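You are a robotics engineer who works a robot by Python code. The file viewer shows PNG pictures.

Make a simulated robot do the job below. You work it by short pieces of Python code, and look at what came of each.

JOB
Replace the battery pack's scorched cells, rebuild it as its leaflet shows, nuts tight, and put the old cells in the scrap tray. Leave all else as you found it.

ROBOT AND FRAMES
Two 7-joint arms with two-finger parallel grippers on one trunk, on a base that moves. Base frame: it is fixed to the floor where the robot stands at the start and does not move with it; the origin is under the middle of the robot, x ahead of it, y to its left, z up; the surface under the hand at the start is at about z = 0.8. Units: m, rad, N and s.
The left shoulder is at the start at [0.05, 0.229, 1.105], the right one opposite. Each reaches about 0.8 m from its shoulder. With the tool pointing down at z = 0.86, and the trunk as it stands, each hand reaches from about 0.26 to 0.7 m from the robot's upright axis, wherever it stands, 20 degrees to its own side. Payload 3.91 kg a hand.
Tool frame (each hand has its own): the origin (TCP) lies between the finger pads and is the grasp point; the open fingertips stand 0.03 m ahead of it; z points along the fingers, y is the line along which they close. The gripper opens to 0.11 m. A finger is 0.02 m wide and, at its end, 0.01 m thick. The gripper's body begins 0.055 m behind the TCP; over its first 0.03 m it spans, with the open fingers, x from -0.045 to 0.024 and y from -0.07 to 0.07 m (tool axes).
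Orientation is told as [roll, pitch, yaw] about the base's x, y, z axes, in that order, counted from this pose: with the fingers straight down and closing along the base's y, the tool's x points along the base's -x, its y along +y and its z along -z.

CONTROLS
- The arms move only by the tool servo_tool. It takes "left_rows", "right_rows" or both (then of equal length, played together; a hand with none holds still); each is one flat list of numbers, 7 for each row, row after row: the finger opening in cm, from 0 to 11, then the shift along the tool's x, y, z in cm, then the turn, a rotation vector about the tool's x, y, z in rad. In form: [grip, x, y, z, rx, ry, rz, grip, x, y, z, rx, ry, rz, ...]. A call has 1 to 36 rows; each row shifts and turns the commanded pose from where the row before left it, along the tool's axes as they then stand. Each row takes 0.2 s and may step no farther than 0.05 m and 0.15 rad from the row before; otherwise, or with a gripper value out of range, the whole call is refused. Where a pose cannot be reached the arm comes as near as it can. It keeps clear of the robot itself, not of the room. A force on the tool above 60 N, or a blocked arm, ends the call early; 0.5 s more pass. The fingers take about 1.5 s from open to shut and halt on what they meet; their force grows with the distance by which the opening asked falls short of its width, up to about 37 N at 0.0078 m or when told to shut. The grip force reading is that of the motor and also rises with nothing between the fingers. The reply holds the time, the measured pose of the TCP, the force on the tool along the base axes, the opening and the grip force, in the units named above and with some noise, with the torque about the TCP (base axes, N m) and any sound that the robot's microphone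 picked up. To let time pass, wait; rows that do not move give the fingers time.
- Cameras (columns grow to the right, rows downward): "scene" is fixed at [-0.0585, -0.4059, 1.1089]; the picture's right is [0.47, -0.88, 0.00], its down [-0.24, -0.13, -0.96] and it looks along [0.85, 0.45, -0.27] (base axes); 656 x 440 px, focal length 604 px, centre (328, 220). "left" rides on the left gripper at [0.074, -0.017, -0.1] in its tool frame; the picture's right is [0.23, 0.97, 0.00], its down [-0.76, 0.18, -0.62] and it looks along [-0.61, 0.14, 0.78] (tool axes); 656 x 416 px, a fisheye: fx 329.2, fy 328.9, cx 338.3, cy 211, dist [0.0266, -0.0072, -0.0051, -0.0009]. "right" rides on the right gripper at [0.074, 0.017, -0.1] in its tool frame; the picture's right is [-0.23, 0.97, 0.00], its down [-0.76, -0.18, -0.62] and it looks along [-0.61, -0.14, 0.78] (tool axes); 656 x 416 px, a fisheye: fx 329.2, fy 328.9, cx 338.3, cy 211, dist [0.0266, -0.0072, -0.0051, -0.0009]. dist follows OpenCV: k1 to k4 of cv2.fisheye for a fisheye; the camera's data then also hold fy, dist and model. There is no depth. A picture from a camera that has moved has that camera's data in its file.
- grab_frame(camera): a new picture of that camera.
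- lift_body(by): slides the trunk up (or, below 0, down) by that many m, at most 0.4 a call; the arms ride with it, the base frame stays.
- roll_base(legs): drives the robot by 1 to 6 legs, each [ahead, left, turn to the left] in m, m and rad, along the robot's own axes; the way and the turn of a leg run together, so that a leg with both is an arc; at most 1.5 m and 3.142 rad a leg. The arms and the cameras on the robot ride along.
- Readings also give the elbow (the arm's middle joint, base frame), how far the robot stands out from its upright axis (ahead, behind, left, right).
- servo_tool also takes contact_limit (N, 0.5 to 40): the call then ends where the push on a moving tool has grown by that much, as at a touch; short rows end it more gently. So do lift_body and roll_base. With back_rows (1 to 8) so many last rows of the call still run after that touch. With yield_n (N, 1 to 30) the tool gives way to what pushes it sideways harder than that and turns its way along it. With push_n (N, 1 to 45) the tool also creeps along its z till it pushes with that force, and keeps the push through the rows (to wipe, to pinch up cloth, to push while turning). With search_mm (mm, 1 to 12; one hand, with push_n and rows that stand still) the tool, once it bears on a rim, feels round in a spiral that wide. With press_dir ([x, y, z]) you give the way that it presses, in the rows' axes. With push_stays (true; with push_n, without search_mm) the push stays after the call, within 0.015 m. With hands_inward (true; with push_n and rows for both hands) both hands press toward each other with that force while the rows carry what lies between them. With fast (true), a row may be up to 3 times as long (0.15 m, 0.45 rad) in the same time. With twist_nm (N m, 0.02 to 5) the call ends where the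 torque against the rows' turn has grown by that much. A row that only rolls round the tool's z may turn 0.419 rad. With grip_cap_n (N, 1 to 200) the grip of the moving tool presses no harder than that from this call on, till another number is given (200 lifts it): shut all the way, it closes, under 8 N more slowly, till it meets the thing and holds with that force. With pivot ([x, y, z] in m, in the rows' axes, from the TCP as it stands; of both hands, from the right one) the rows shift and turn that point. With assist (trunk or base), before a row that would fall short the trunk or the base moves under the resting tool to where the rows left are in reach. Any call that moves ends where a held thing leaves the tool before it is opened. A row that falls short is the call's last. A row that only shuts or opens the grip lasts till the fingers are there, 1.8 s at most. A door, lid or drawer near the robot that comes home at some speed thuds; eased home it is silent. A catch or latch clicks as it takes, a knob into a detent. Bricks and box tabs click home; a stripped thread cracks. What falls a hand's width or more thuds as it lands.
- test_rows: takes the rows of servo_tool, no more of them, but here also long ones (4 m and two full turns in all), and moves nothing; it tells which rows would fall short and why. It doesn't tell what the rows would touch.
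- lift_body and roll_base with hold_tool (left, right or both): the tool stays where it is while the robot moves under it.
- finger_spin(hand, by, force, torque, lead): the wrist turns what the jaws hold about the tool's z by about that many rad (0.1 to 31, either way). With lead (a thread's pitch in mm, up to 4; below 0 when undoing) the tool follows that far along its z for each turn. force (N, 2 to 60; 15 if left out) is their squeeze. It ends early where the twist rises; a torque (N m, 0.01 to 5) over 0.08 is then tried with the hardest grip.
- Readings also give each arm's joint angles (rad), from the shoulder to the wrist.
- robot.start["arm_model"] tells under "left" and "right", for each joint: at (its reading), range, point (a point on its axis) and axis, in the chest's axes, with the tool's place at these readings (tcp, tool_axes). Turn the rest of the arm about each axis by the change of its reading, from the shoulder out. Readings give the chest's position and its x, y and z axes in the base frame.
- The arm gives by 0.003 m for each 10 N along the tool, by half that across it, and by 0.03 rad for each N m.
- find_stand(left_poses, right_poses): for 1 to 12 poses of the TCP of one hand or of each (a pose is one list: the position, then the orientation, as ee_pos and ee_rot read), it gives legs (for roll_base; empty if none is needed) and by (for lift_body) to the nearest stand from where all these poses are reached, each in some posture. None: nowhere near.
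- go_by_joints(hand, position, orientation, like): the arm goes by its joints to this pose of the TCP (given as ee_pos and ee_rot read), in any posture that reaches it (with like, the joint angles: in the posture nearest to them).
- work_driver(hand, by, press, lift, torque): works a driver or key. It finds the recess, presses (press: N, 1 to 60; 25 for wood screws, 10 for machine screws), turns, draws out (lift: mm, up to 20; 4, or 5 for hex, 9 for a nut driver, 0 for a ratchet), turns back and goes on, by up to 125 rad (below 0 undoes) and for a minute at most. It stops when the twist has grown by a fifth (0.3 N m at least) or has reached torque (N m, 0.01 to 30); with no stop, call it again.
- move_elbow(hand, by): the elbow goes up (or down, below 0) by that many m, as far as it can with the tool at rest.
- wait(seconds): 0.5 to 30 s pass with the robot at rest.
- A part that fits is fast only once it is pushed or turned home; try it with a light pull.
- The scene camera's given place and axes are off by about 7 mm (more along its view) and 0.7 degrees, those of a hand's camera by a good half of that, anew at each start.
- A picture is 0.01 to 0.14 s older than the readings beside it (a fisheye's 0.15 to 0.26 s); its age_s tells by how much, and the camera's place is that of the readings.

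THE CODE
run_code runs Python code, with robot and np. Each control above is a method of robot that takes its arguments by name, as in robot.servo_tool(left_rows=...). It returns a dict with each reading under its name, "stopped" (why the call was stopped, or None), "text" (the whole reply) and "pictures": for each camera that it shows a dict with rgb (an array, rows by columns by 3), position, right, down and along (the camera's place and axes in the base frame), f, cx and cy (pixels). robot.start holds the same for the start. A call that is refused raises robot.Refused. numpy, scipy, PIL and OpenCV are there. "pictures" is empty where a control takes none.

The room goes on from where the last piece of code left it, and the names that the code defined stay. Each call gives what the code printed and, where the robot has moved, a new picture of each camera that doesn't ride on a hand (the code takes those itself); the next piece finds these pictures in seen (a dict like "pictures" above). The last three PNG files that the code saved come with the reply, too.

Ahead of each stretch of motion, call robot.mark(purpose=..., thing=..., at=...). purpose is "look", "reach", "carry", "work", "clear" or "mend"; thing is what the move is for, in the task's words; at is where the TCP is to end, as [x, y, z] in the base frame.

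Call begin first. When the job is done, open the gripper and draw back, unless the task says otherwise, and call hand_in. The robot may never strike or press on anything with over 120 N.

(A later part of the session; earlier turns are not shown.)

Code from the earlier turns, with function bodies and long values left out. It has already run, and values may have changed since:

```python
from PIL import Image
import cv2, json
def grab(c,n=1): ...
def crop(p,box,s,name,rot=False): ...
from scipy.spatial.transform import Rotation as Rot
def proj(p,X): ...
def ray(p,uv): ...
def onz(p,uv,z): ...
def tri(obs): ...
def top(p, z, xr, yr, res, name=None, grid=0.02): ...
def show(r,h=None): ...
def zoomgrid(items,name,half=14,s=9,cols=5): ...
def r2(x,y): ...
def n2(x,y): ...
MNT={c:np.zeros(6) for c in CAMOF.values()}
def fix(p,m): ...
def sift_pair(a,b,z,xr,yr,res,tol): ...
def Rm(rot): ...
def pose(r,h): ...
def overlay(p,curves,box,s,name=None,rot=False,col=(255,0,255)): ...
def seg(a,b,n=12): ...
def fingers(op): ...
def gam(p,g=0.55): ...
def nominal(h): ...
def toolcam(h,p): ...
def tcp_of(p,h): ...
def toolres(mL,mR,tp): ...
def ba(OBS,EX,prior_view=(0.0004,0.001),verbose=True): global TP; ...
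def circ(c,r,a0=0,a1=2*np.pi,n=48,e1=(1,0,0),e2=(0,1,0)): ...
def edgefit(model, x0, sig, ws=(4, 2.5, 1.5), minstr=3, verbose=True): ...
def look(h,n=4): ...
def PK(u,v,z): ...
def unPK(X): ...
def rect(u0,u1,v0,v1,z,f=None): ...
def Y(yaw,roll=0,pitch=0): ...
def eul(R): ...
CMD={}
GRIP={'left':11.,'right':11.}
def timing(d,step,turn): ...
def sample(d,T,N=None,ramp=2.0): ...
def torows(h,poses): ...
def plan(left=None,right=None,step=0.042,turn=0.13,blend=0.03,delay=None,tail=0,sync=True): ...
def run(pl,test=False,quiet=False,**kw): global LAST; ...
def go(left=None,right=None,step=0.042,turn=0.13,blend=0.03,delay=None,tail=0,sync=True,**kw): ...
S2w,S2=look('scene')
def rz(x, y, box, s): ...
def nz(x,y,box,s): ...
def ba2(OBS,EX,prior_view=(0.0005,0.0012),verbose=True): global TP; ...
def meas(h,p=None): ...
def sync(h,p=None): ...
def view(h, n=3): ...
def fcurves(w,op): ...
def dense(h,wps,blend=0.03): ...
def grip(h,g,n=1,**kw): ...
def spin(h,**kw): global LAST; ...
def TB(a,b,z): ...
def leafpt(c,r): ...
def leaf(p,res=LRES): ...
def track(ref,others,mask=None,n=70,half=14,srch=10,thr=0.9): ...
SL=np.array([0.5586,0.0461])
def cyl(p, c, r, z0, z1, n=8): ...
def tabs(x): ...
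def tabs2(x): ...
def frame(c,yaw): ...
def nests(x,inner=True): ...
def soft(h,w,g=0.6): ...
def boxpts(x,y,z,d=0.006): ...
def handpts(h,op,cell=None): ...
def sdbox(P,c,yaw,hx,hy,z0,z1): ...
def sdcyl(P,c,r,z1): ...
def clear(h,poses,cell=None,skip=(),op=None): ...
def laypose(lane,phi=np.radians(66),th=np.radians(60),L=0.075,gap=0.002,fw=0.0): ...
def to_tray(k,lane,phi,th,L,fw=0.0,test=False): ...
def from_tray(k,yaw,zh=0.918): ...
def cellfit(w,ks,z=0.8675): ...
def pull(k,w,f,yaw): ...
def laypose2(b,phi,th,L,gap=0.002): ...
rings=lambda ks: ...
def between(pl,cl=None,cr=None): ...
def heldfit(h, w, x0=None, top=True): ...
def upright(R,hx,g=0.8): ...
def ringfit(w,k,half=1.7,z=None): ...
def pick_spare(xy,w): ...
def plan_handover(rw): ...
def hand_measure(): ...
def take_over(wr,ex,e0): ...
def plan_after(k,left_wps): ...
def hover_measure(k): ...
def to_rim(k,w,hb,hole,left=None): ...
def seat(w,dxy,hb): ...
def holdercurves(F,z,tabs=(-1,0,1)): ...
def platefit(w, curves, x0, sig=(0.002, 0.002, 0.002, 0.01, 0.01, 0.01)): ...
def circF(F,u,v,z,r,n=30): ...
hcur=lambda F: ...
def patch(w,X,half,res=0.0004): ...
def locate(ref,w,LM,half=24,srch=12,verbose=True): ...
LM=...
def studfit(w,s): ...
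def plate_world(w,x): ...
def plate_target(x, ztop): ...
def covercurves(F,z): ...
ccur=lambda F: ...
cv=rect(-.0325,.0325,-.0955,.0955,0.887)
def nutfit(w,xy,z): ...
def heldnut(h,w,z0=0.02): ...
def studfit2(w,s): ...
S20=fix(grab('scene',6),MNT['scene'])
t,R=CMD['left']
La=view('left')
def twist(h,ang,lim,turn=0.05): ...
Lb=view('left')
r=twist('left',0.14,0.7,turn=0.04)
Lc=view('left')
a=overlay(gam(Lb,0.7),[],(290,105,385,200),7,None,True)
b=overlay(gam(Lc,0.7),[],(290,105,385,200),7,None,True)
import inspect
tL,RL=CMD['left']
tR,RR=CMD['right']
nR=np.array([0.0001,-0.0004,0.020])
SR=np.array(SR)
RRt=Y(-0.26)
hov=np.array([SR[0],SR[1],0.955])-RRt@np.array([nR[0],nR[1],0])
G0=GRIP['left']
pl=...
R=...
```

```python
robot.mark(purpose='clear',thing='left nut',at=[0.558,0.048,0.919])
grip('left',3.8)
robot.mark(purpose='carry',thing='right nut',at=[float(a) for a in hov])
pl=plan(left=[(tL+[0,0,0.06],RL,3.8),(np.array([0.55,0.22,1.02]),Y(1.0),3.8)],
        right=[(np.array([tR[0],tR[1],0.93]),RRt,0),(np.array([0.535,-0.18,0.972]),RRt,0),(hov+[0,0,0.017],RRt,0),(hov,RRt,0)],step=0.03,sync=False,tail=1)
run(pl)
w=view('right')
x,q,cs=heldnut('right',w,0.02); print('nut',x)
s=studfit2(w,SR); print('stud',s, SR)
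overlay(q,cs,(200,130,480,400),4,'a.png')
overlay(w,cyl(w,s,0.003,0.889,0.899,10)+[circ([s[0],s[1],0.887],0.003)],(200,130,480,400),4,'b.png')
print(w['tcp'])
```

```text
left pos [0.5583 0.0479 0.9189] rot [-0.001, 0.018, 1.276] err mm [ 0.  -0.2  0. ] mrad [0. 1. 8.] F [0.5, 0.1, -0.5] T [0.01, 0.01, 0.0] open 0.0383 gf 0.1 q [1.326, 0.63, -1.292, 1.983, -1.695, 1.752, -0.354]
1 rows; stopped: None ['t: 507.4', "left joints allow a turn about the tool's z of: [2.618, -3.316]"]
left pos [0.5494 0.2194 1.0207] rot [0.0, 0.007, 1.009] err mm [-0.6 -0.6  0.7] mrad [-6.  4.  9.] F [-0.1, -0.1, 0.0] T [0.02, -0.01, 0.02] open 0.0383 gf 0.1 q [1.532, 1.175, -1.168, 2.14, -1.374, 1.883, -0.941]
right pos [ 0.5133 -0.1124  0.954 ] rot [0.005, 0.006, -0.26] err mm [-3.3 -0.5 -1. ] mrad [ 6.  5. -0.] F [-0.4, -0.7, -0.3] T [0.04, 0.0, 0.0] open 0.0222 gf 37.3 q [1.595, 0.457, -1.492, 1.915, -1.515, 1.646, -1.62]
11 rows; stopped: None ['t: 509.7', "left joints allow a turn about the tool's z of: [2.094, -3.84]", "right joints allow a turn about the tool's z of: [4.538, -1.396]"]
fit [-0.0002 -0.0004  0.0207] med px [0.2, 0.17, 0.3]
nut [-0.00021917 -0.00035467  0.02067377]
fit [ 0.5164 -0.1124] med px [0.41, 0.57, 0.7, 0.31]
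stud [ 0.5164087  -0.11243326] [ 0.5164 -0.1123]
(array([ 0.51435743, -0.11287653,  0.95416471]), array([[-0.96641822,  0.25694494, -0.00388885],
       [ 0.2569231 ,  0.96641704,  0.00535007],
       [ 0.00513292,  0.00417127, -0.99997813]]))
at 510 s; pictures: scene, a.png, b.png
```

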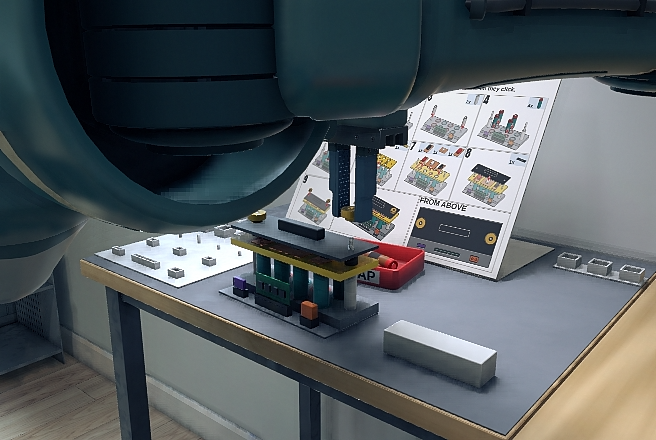

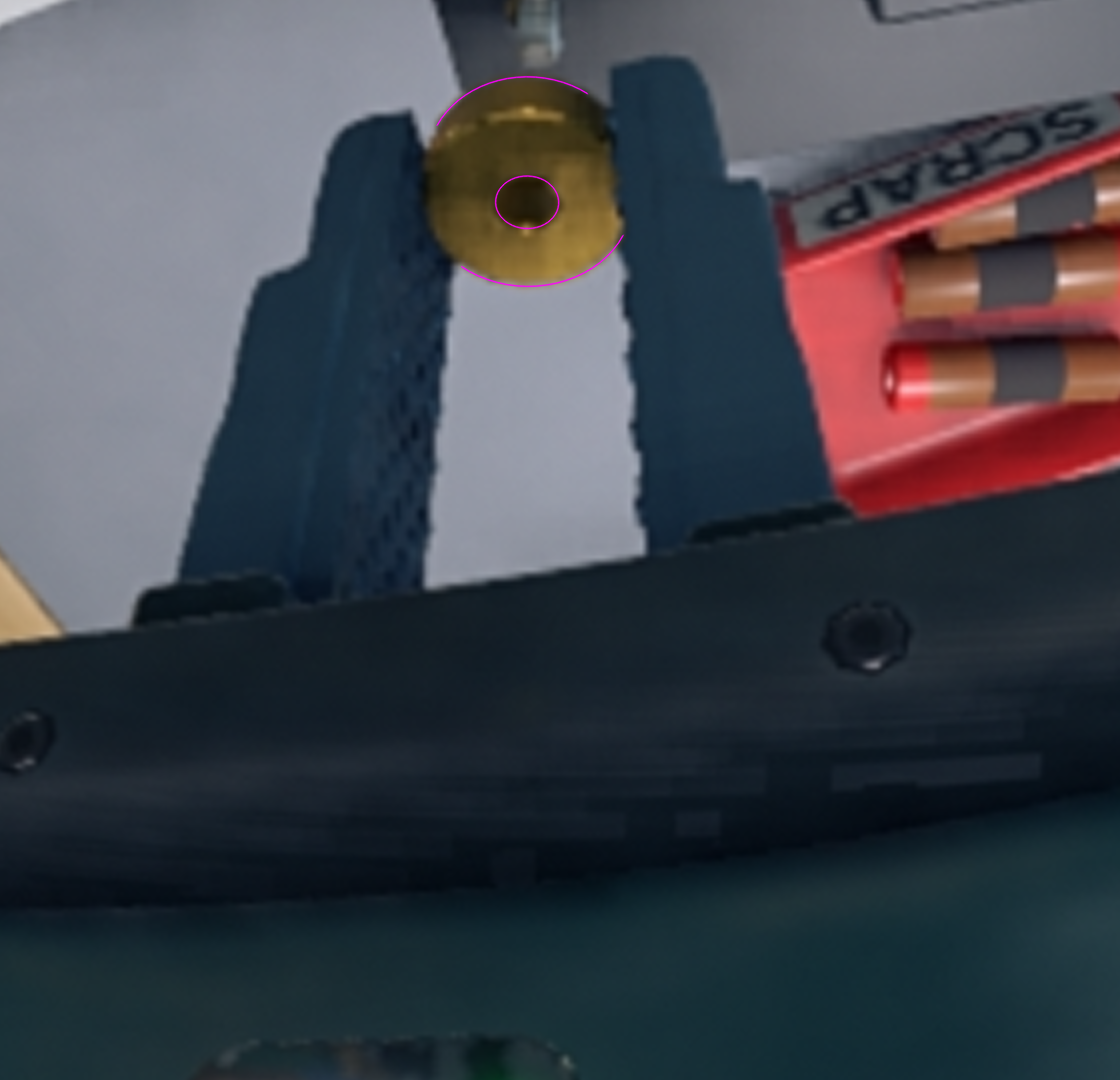

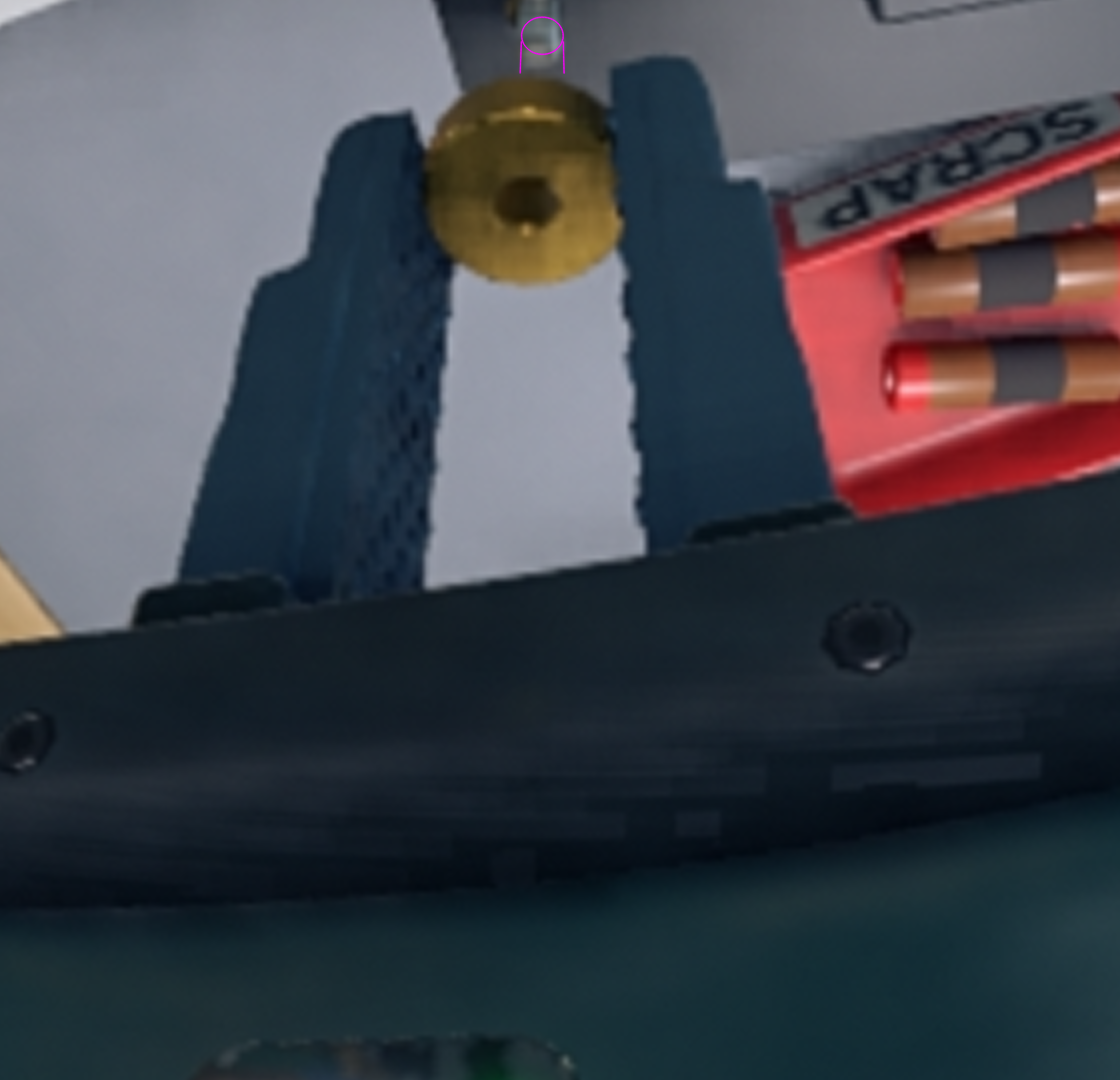

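```python
w=view('right',5)
s=studfit2(w,SR)
cs=cyl(w,s,0.003,0.889,0.899,10)+[circ([s[0],s[1],0.887],0.003),circ([s[0],s[1],0.901],0.003)]
a=overlay(gam(w) if False else w,cs,(300,90,380,170),10)
b=overlay(w,[],(300,90,380,170),10)
Image.fromarray(np.hstack([a,b])).save('a.png')
Image.fromarray(w['rgb']).save('b.png')
sc=fix(grab('scene',4),MNT['scene'])
t,R=w['tcp']; nb=t+R@(x+[0,0,0.012]); nt=t+R@x
cs=cyl(sc,s,0.003,0.887,0.901,10)+cyl(sc,nt[:2],0.012,nt[2]-.008,nt[2],10)
a=overlay(sc,cs,(315,195,385,265),10); b=overlay(sc,[],(315,195,385,265),10)
Image.fromarray(np.hstack([a,b])).save('c.png')
print(nb,nt,w['tcp'][0],CMD['right'][0])
```

```text
fit [ 0.516  -0.1128] med px [0.26, 1.15, 0.88, 0.24]
[ 0.51435105 -0.1131008   0.92148905] [ 0.51439771 -0.113165    0.93348879] [ 0.51435743 -0.11287653  0.95416471] [ 0.51659947 -0.11193915  0.955     ]
at 510 s; pictures: a.png, b.png, c.png
```

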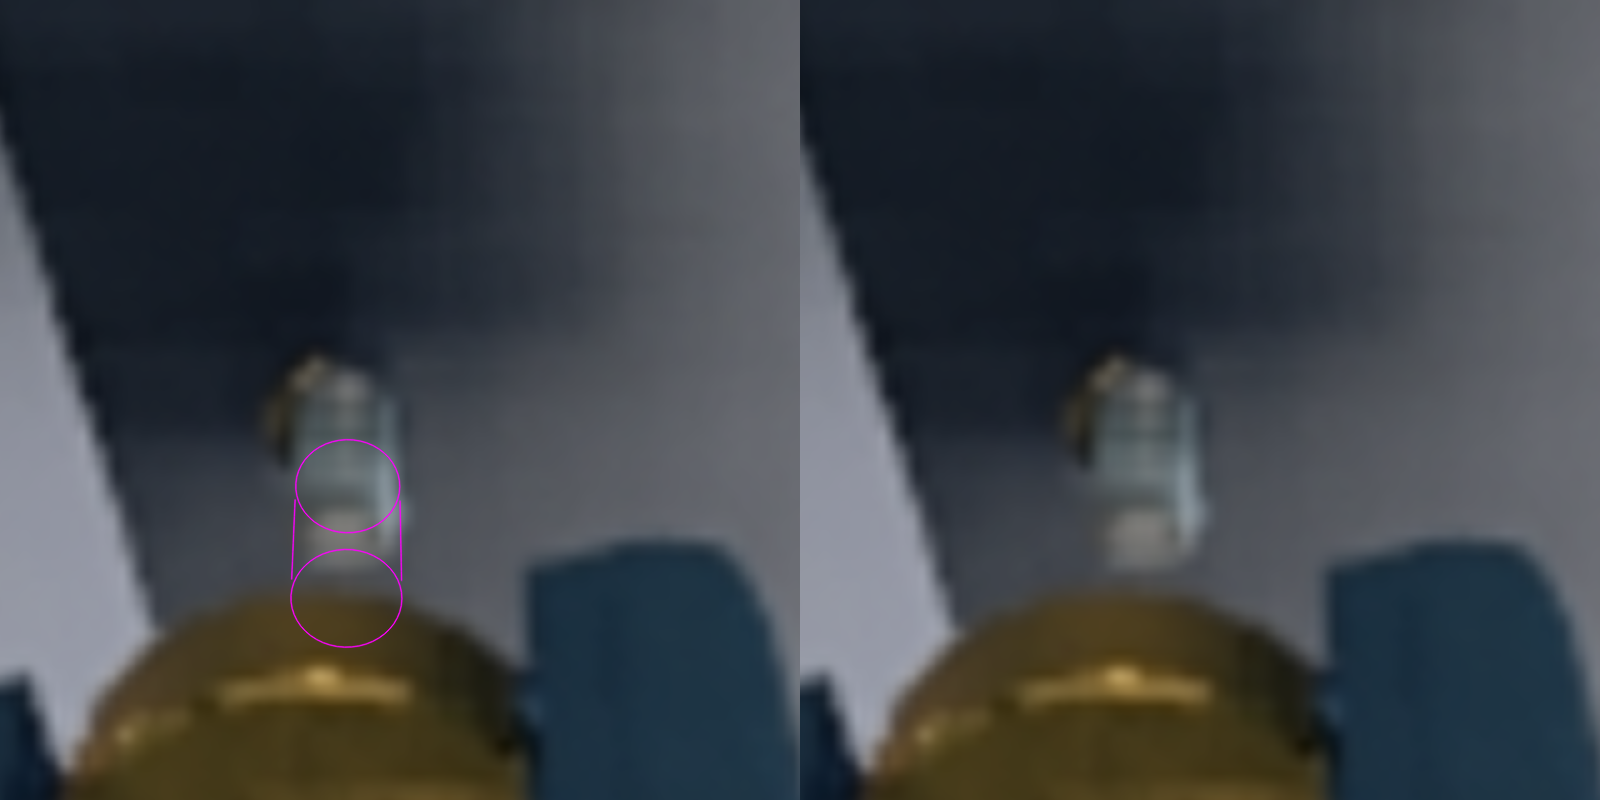

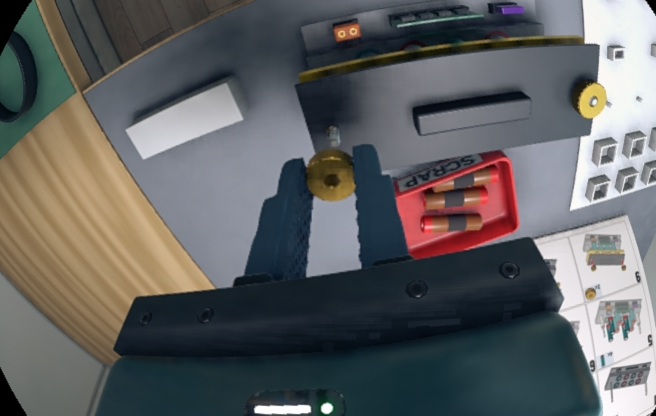

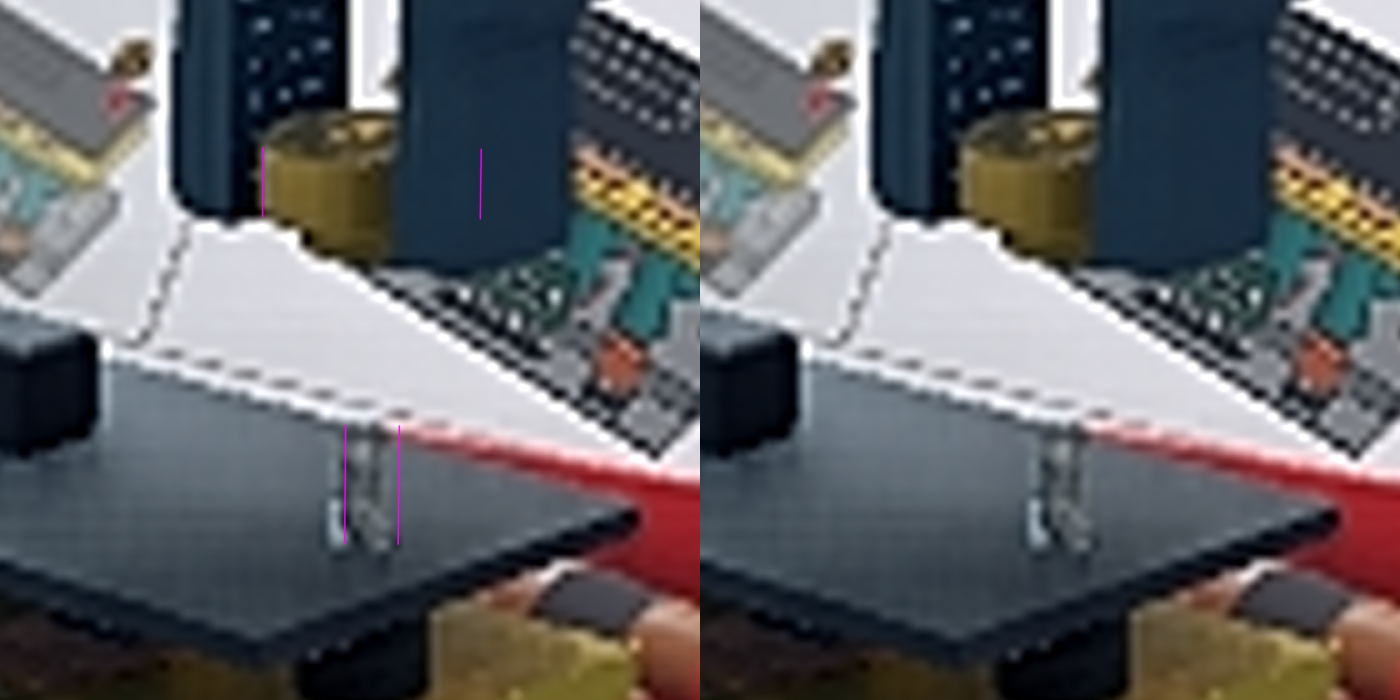

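```python
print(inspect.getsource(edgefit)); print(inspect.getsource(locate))
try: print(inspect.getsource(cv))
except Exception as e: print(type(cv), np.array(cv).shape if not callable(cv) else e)
print(type(LM), LM.keys() if isinstance(LM,dict) else np.array(LM).shape)
s0=SR+np.array([-0.0031,0.0005])
s=studfit2(w,s0)
cs=cyl(w,s,0.003,0.889,0.899,10)+[circ([s[0],s[1],0.887],0.003),circ([s[0],s[1],0.901],0.003)]
a=overlay(w,cs,(300,100,370,170),10)
cs=cyl(sc,s,0.003,0.887,0.901,10)
b=overlay(sc,cs,(315,195,385,265),10)
Image.fromarray(np.hstack([a,b])).save('a.png')
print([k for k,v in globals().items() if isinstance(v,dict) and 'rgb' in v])
```

```text
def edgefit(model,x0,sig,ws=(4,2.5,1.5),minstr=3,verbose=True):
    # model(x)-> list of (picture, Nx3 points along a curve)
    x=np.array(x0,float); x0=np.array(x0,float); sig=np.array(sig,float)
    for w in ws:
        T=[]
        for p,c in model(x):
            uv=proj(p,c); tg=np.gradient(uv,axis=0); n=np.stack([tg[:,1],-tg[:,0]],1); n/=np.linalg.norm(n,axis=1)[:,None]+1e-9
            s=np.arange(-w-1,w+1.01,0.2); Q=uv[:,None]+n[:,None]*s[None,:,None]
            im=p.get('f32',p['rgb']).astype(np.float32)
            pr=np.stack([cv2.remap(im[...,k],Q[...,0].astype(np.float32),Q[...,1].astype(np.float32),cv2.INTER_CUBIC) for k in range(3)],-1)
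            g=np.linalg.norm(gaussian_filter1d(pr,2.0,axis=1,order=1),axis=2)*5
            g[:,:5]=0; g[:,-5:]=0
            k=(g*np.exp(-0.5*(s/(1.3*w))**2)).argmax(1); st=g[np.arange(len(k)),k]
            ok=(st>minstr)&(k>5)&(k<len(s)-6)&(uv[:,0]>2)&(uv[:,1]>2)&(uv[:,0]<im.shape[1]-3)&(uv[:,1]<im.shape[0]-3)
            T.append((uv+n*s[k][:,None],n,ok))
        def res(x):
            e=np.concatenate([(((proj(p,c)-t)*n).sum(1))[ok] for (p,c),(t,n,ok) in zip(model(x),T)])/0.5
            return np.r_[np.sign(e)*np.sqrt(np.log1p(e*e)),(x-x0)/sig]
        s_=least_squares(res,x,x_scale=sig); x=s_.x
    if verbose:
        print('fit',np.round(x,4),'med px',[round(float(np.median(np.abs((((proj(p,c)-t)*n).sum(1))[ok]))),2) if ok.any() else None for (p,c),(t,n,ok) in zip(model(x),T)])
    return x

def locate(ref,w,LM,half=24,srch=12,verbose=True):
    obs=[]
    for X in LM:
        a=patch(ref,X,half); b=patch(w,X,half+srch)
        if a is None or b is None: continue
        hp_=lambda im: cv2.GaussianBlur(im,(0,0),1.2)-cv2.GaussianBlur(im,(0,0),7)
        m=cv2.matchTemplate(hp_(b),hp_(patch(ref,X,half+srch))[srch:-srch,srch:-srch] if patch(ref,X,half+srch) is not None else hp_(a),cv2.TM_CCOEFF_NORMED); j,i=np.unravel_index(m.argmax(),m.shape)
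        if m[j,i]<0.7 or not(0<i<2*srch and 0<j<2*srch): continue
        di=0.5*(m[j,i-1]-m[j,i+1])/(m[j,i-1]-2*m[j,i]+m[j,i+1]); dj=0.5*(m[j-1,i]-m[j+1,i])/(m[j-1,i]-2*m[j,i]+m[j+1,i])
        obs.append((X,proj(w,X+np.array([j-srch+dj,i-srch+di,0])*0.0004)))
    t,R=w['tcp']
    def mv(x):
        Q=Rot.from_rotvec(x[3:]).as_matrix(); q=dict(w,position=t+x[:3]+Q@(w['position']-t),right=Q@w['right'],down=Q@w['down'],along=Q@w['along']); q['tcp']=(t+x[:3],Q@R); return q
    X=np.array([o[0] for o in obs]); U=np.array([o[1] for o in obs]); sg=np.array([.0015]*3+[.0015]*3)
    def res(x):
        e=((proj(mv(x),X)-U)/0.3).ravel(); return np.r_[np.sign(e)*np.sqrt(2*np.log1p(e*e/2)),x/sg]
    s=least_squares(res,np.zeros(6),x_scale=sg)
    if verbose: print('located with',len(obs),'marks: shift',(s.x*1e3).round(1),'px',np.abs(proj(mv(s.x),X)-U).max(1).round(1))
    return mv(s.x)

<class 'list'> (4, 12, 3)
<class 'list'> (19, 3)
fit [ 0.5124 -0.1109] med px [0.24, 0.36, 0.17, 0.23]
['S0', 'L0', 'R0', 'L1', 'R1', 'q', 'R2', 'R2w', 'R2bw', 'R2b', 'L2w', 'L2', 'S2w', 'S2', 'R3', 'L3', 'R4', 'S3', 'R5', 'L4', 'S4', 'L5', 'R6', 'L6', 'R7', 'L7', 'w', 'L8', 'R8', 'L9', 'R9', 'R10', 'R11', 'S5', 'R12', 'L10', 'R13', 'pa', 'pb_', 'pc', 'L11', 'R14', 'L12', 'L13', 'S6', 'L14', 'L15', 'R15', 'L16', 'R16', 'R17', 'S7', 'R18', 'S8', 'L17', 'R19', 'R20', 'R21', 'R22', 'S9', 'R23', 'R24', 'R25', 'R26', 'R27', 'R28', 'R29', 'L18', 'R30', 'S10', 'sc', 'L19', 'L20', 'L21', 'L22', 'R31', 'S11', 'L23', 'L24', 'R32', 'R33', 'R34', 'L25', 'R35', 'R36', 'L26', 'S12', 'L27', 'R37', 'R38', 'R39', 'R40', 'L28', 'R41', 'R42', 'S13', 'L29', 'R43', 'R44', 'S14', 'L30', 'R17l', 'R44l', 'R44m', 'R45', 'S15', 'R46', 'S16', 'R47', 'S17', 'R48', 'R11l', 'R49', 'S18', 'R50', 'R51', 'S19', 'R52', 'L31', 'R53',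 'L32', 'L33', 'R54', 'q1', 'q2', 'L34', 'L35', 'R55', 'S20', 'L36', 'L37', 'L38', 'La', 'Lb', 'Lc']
at 510 s; pictures: a.png
```

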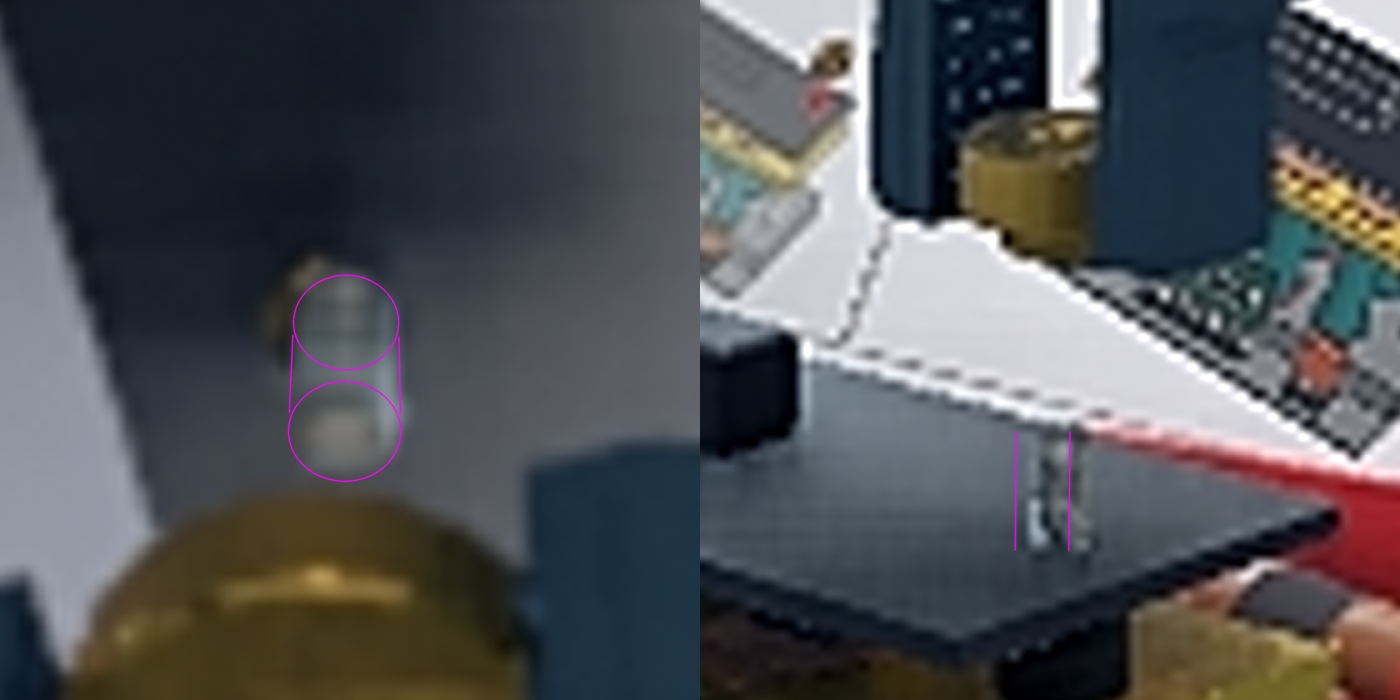

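```python
r=robot.wait(seconds=0.5); LAST=r; print(r['right_ee_pos'],r['right_ee_rot'])
w=view('right',5); print(w['tcp'][0], eul(w['tcp'][1]))
s=studfit2(w,np.array([0.5130,-0.1112]))
x,q,cs=heldnut('right',w,0.0205)
sc=fix(grab('scene',5),MNT['scene'])
ims=[overlay(p,[],(215,195,395,340),5) for p in (S2,S20,sc)]
Image.fromarray(np.hstack(ims[1:])).save('b.png')
d=np.dstack([cv2.cvtColor(ims[1],cv2.COLOR_RGB2GRAY),cv2.cvtColor(ims[2],cv2.COLOR_RGB2GRAY),cv2.cvtColor(ims[2],cv2.COLOR_RGB2GRAY)])
Image.fromarray(d).save('c.png')
overlay(w,list(cv)+cyl(w,s,0.003,0.889,0.899,10)+[circ([SL[0],SL[1],0.899],0.012)],(280,0,640,200),4,'a.png');
```

```text
[0.5135, -0.1126, 0.9544] [0.005, 0.006, -0.26]
[ 0.51458909 -0.11308358  0.9545705 ] [ 0.00453919  0.00496762 -0.25966482]
fit [ 0.5145 -0.1117] med px [0.57, 0.23, 0.22, 0.51]
fit [-0.0002 -0.0003  0.0207] med px [0.2, 0.16, 0.25]
at 510 s; pictures: scene, b.png, c.png, a.png
```

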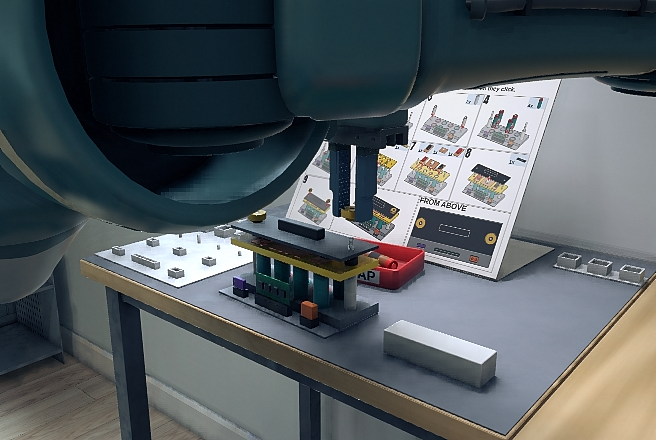

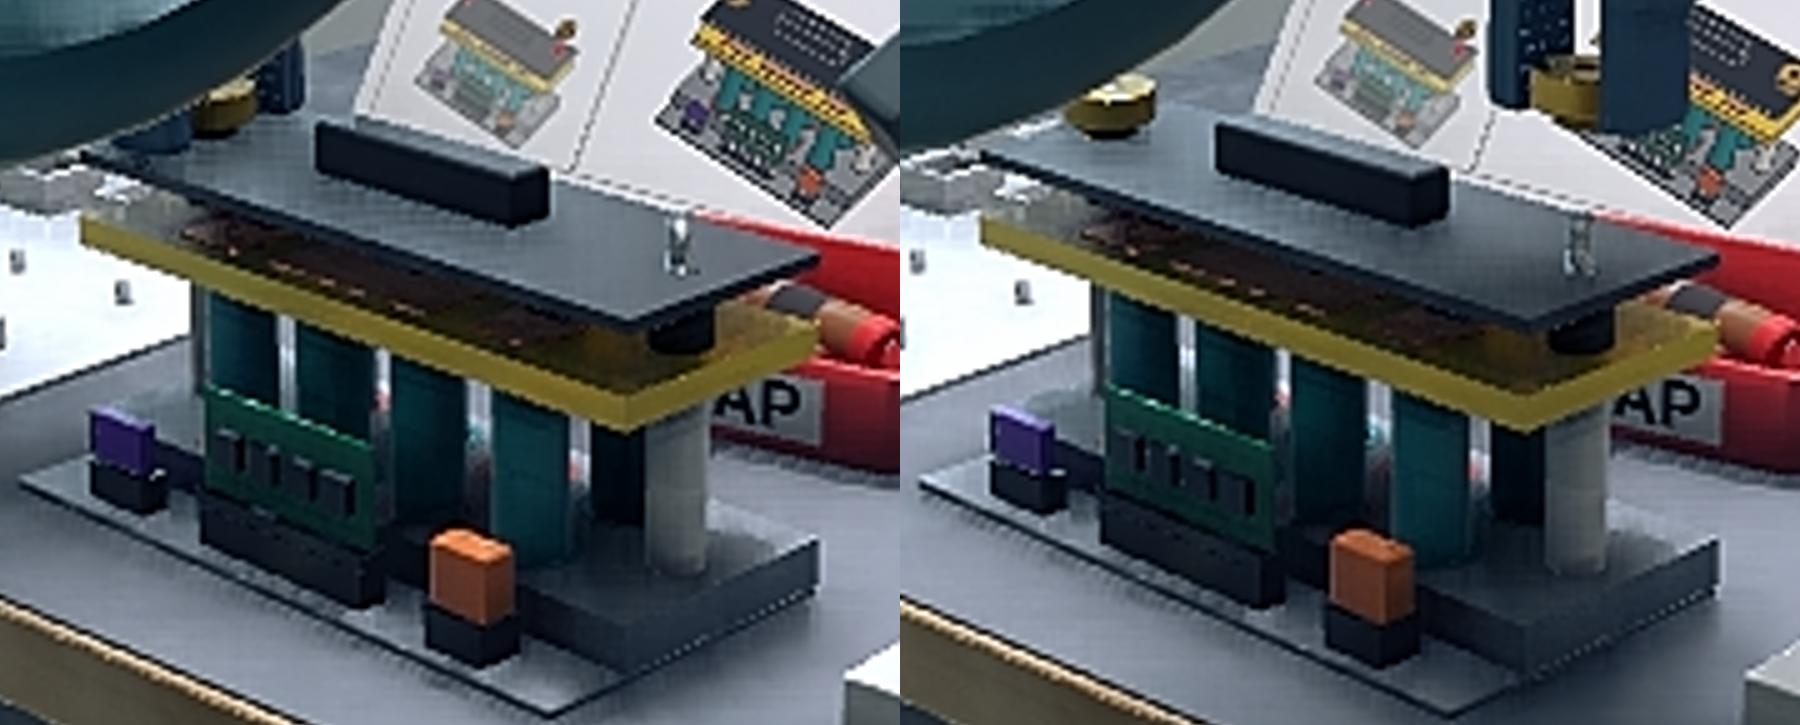

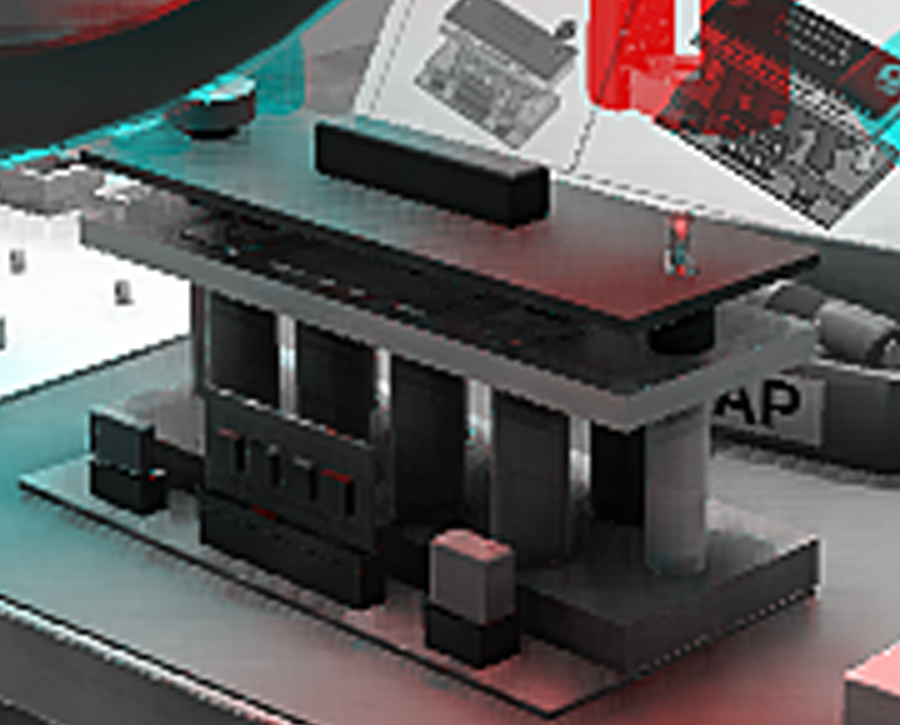

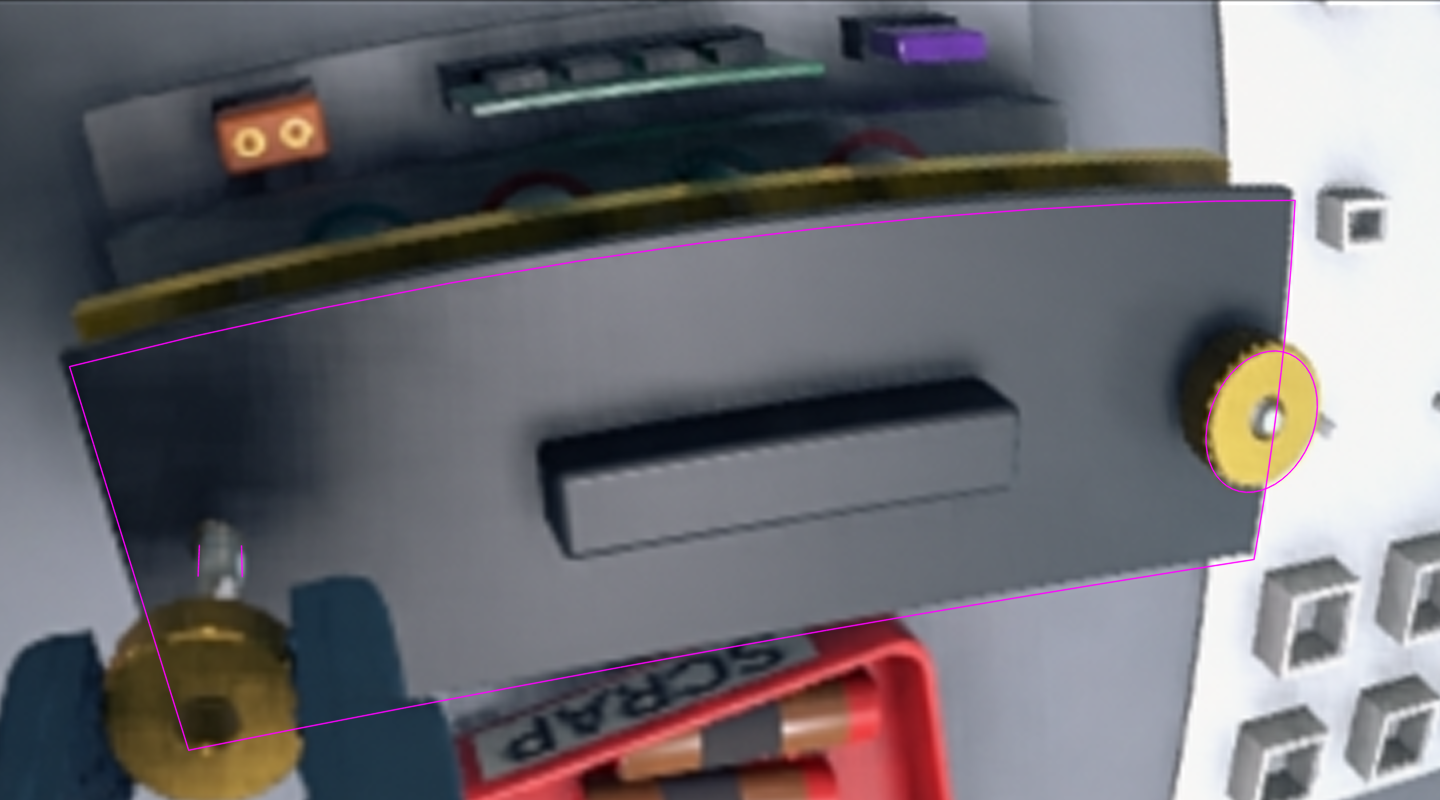

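```python
for s0 in ([0.5150,-0.1115],[0.5140,-0.1113],[0.5158,-0.1118]): s=studfit2(w,np.array(s0))
s=studfit2(w,np.array([0.5148,-0.1115]))
cs=cyl(w,s,0.003,0.889,0.899,10)+[circ([s[0],s[1],0.887],0.003),circ([s[0],s[1],0.901],0.003)]
a=overlay(w,cs,(300,110,370,180),10); a2=overlay(w,[],(300,110,370,180),10)
Image.fromarray(np.hstack([a,a2])).save('a.png')
t,R=w['tcp']; nb=t+R@(x+[0,0,0.012]); nt=t+R@x
cs=cyl(sc,s,0.003,0.887,0.901,10)+cyl(sc,nt[:2],0.012,nt[2]-.008,nt[2],10)
a=overlay(sc,cs,(315,195,385,265),10); b=overlay(sc,[],(315,195,385,265),10)
Image.fromarray(np.hstack([a,b])).save('c.png')
print(nb,nt,s,CMD['right'][0])
def cvf(x): return [(w,c+np.array([x[0],x[1],0])) for c in [cv[0],cv[1],cv[2],cv[3]]]
edgefit(cvf,[0,0],[.003,.003])
```

```text
fit [ 0.5146 -0.1118] med px [0.57, 0.24, 0.3, 0.52]
fit [ 0.5146 -0.1117] med px [0.55, 0.25, 0.18, 0.58]
fit [ 0.5147 -0.1118] med px [0.39, 0.31, 0.42, 0.39]
fit [ 0.5145 -0.1117] med px [0.58, 0.22, 0.23, 0.5]
[ 0.51459921 -0.11320219  0.92185519] [ 0.51464284 -0.11327014  0.93385492] [ 0.5145297  -0.11174596] [ 0.51659947 -0.11193915  0.955     ]
fit [-0.0016 -0.0004] med px [0.35, 0.3, 0.47, 0.1]
at 510 s; pictures: a.png, c.png
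```

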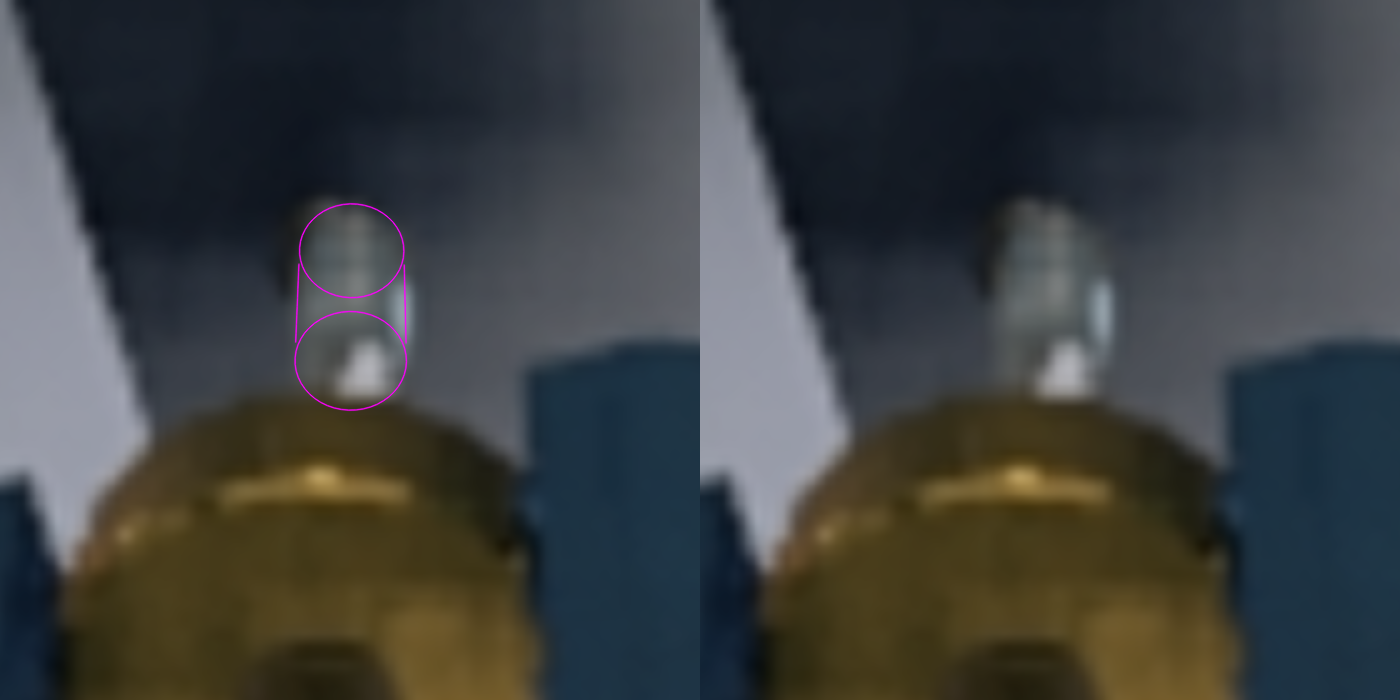

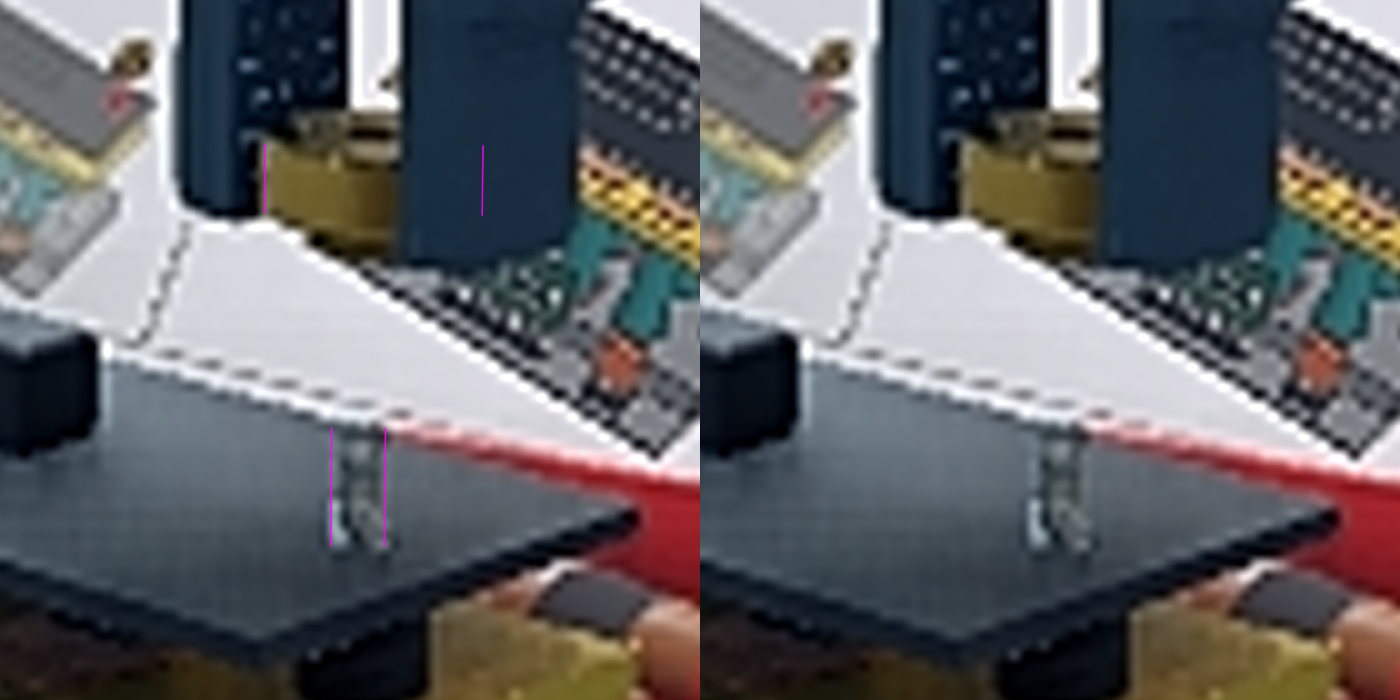

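```python
S_=np.array([0.5147,-0.1118])
d=np.r_[S_-nb[:2],0.9045-nb[2]]; print(d)
p,Q=CMD['right']; tg=p+d
robot.mark(purpose='carry',thing='right nut',at=[float(a) for a in t+d])
go(right=[(tg,Q,0)],step=0.008,tail=3)
w=view('right',5); print(w['tcp'][0], eul(w['tcp'][1]))
x,q,cs=heldnut('right',w,0.0205)
t,R=w['tcp']; nb=t+R@(x+[0,0,0.012]); nt=t+R@x
def cvf(x): return [(w,c+np.array([x[0],x[1],0])) for c in cv]
dc=edgefit(cvf,[-0.001,0],[.003,.003])
print(nb, 'stud by cover', S_+dc-np.array([-0.0016,-0.0004]))
sc=fix(grab('scene',5),MNT['scene'])
s=S_
cs=cyl(w,s,0.003,0.889,0.899,10)+[circ([s[0],s[1],0.887],0.003)]
a=overlay(w,cs,(295,120,375,200),10); a2=overlay(w,[],(295,120,375,200),10)
Image.fromarray(np.hstack([a,a2])).save('a.png')
cs=cyl(sc,s,0.003,0.887,0.901,10)+cyl(sc,nt[:2],0.012,nt[2]-.008,nt[2],10)
a=overlay(sc,cs,(315,195,385,265),10); b=overlay(sc,[],(315,195,385,265),10)
Image.fromarray(np.hstack([a,b])).save('c.png')
```

```text
[ 0.00010079  0.00140219 -0.01735519]
right pos [ 0.5158 -0.1091  0.9373] rot [0.005, 0.006, -0.26] err mm [-0.9  1.4 -0.3] mrad [ 6.  5. -0.] F [0.6, 0.3, -0.4] T [0.03, 0.01, 0.0] open 0.0222 gf 37.3 q [1.566, 0.45, -1.515, 1.915, -1.552, 1.62, -1.616]
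7 rows; stopped: None ['t: 511.7', "right joints allow a turn about the tool's z of: [4.538, -1.396]"]
[ 0.51573253 -0.10985048  0.93740673] [ 0.0043261   0.00520596 -0.2604572 ]
fit [ 0.     -0.0004  0.0205] med px [0.24, 0.16, 0.23]
fit [-0.0007  0.    ] med px [0.16, 0.26, 0.13, 0.3]
[ 0.51549024 -0.1100818   0.90494987] stud by cover [ 0.51561265 -0.11136967]
at 512 s; pictures: scene, a.png, c.png
```

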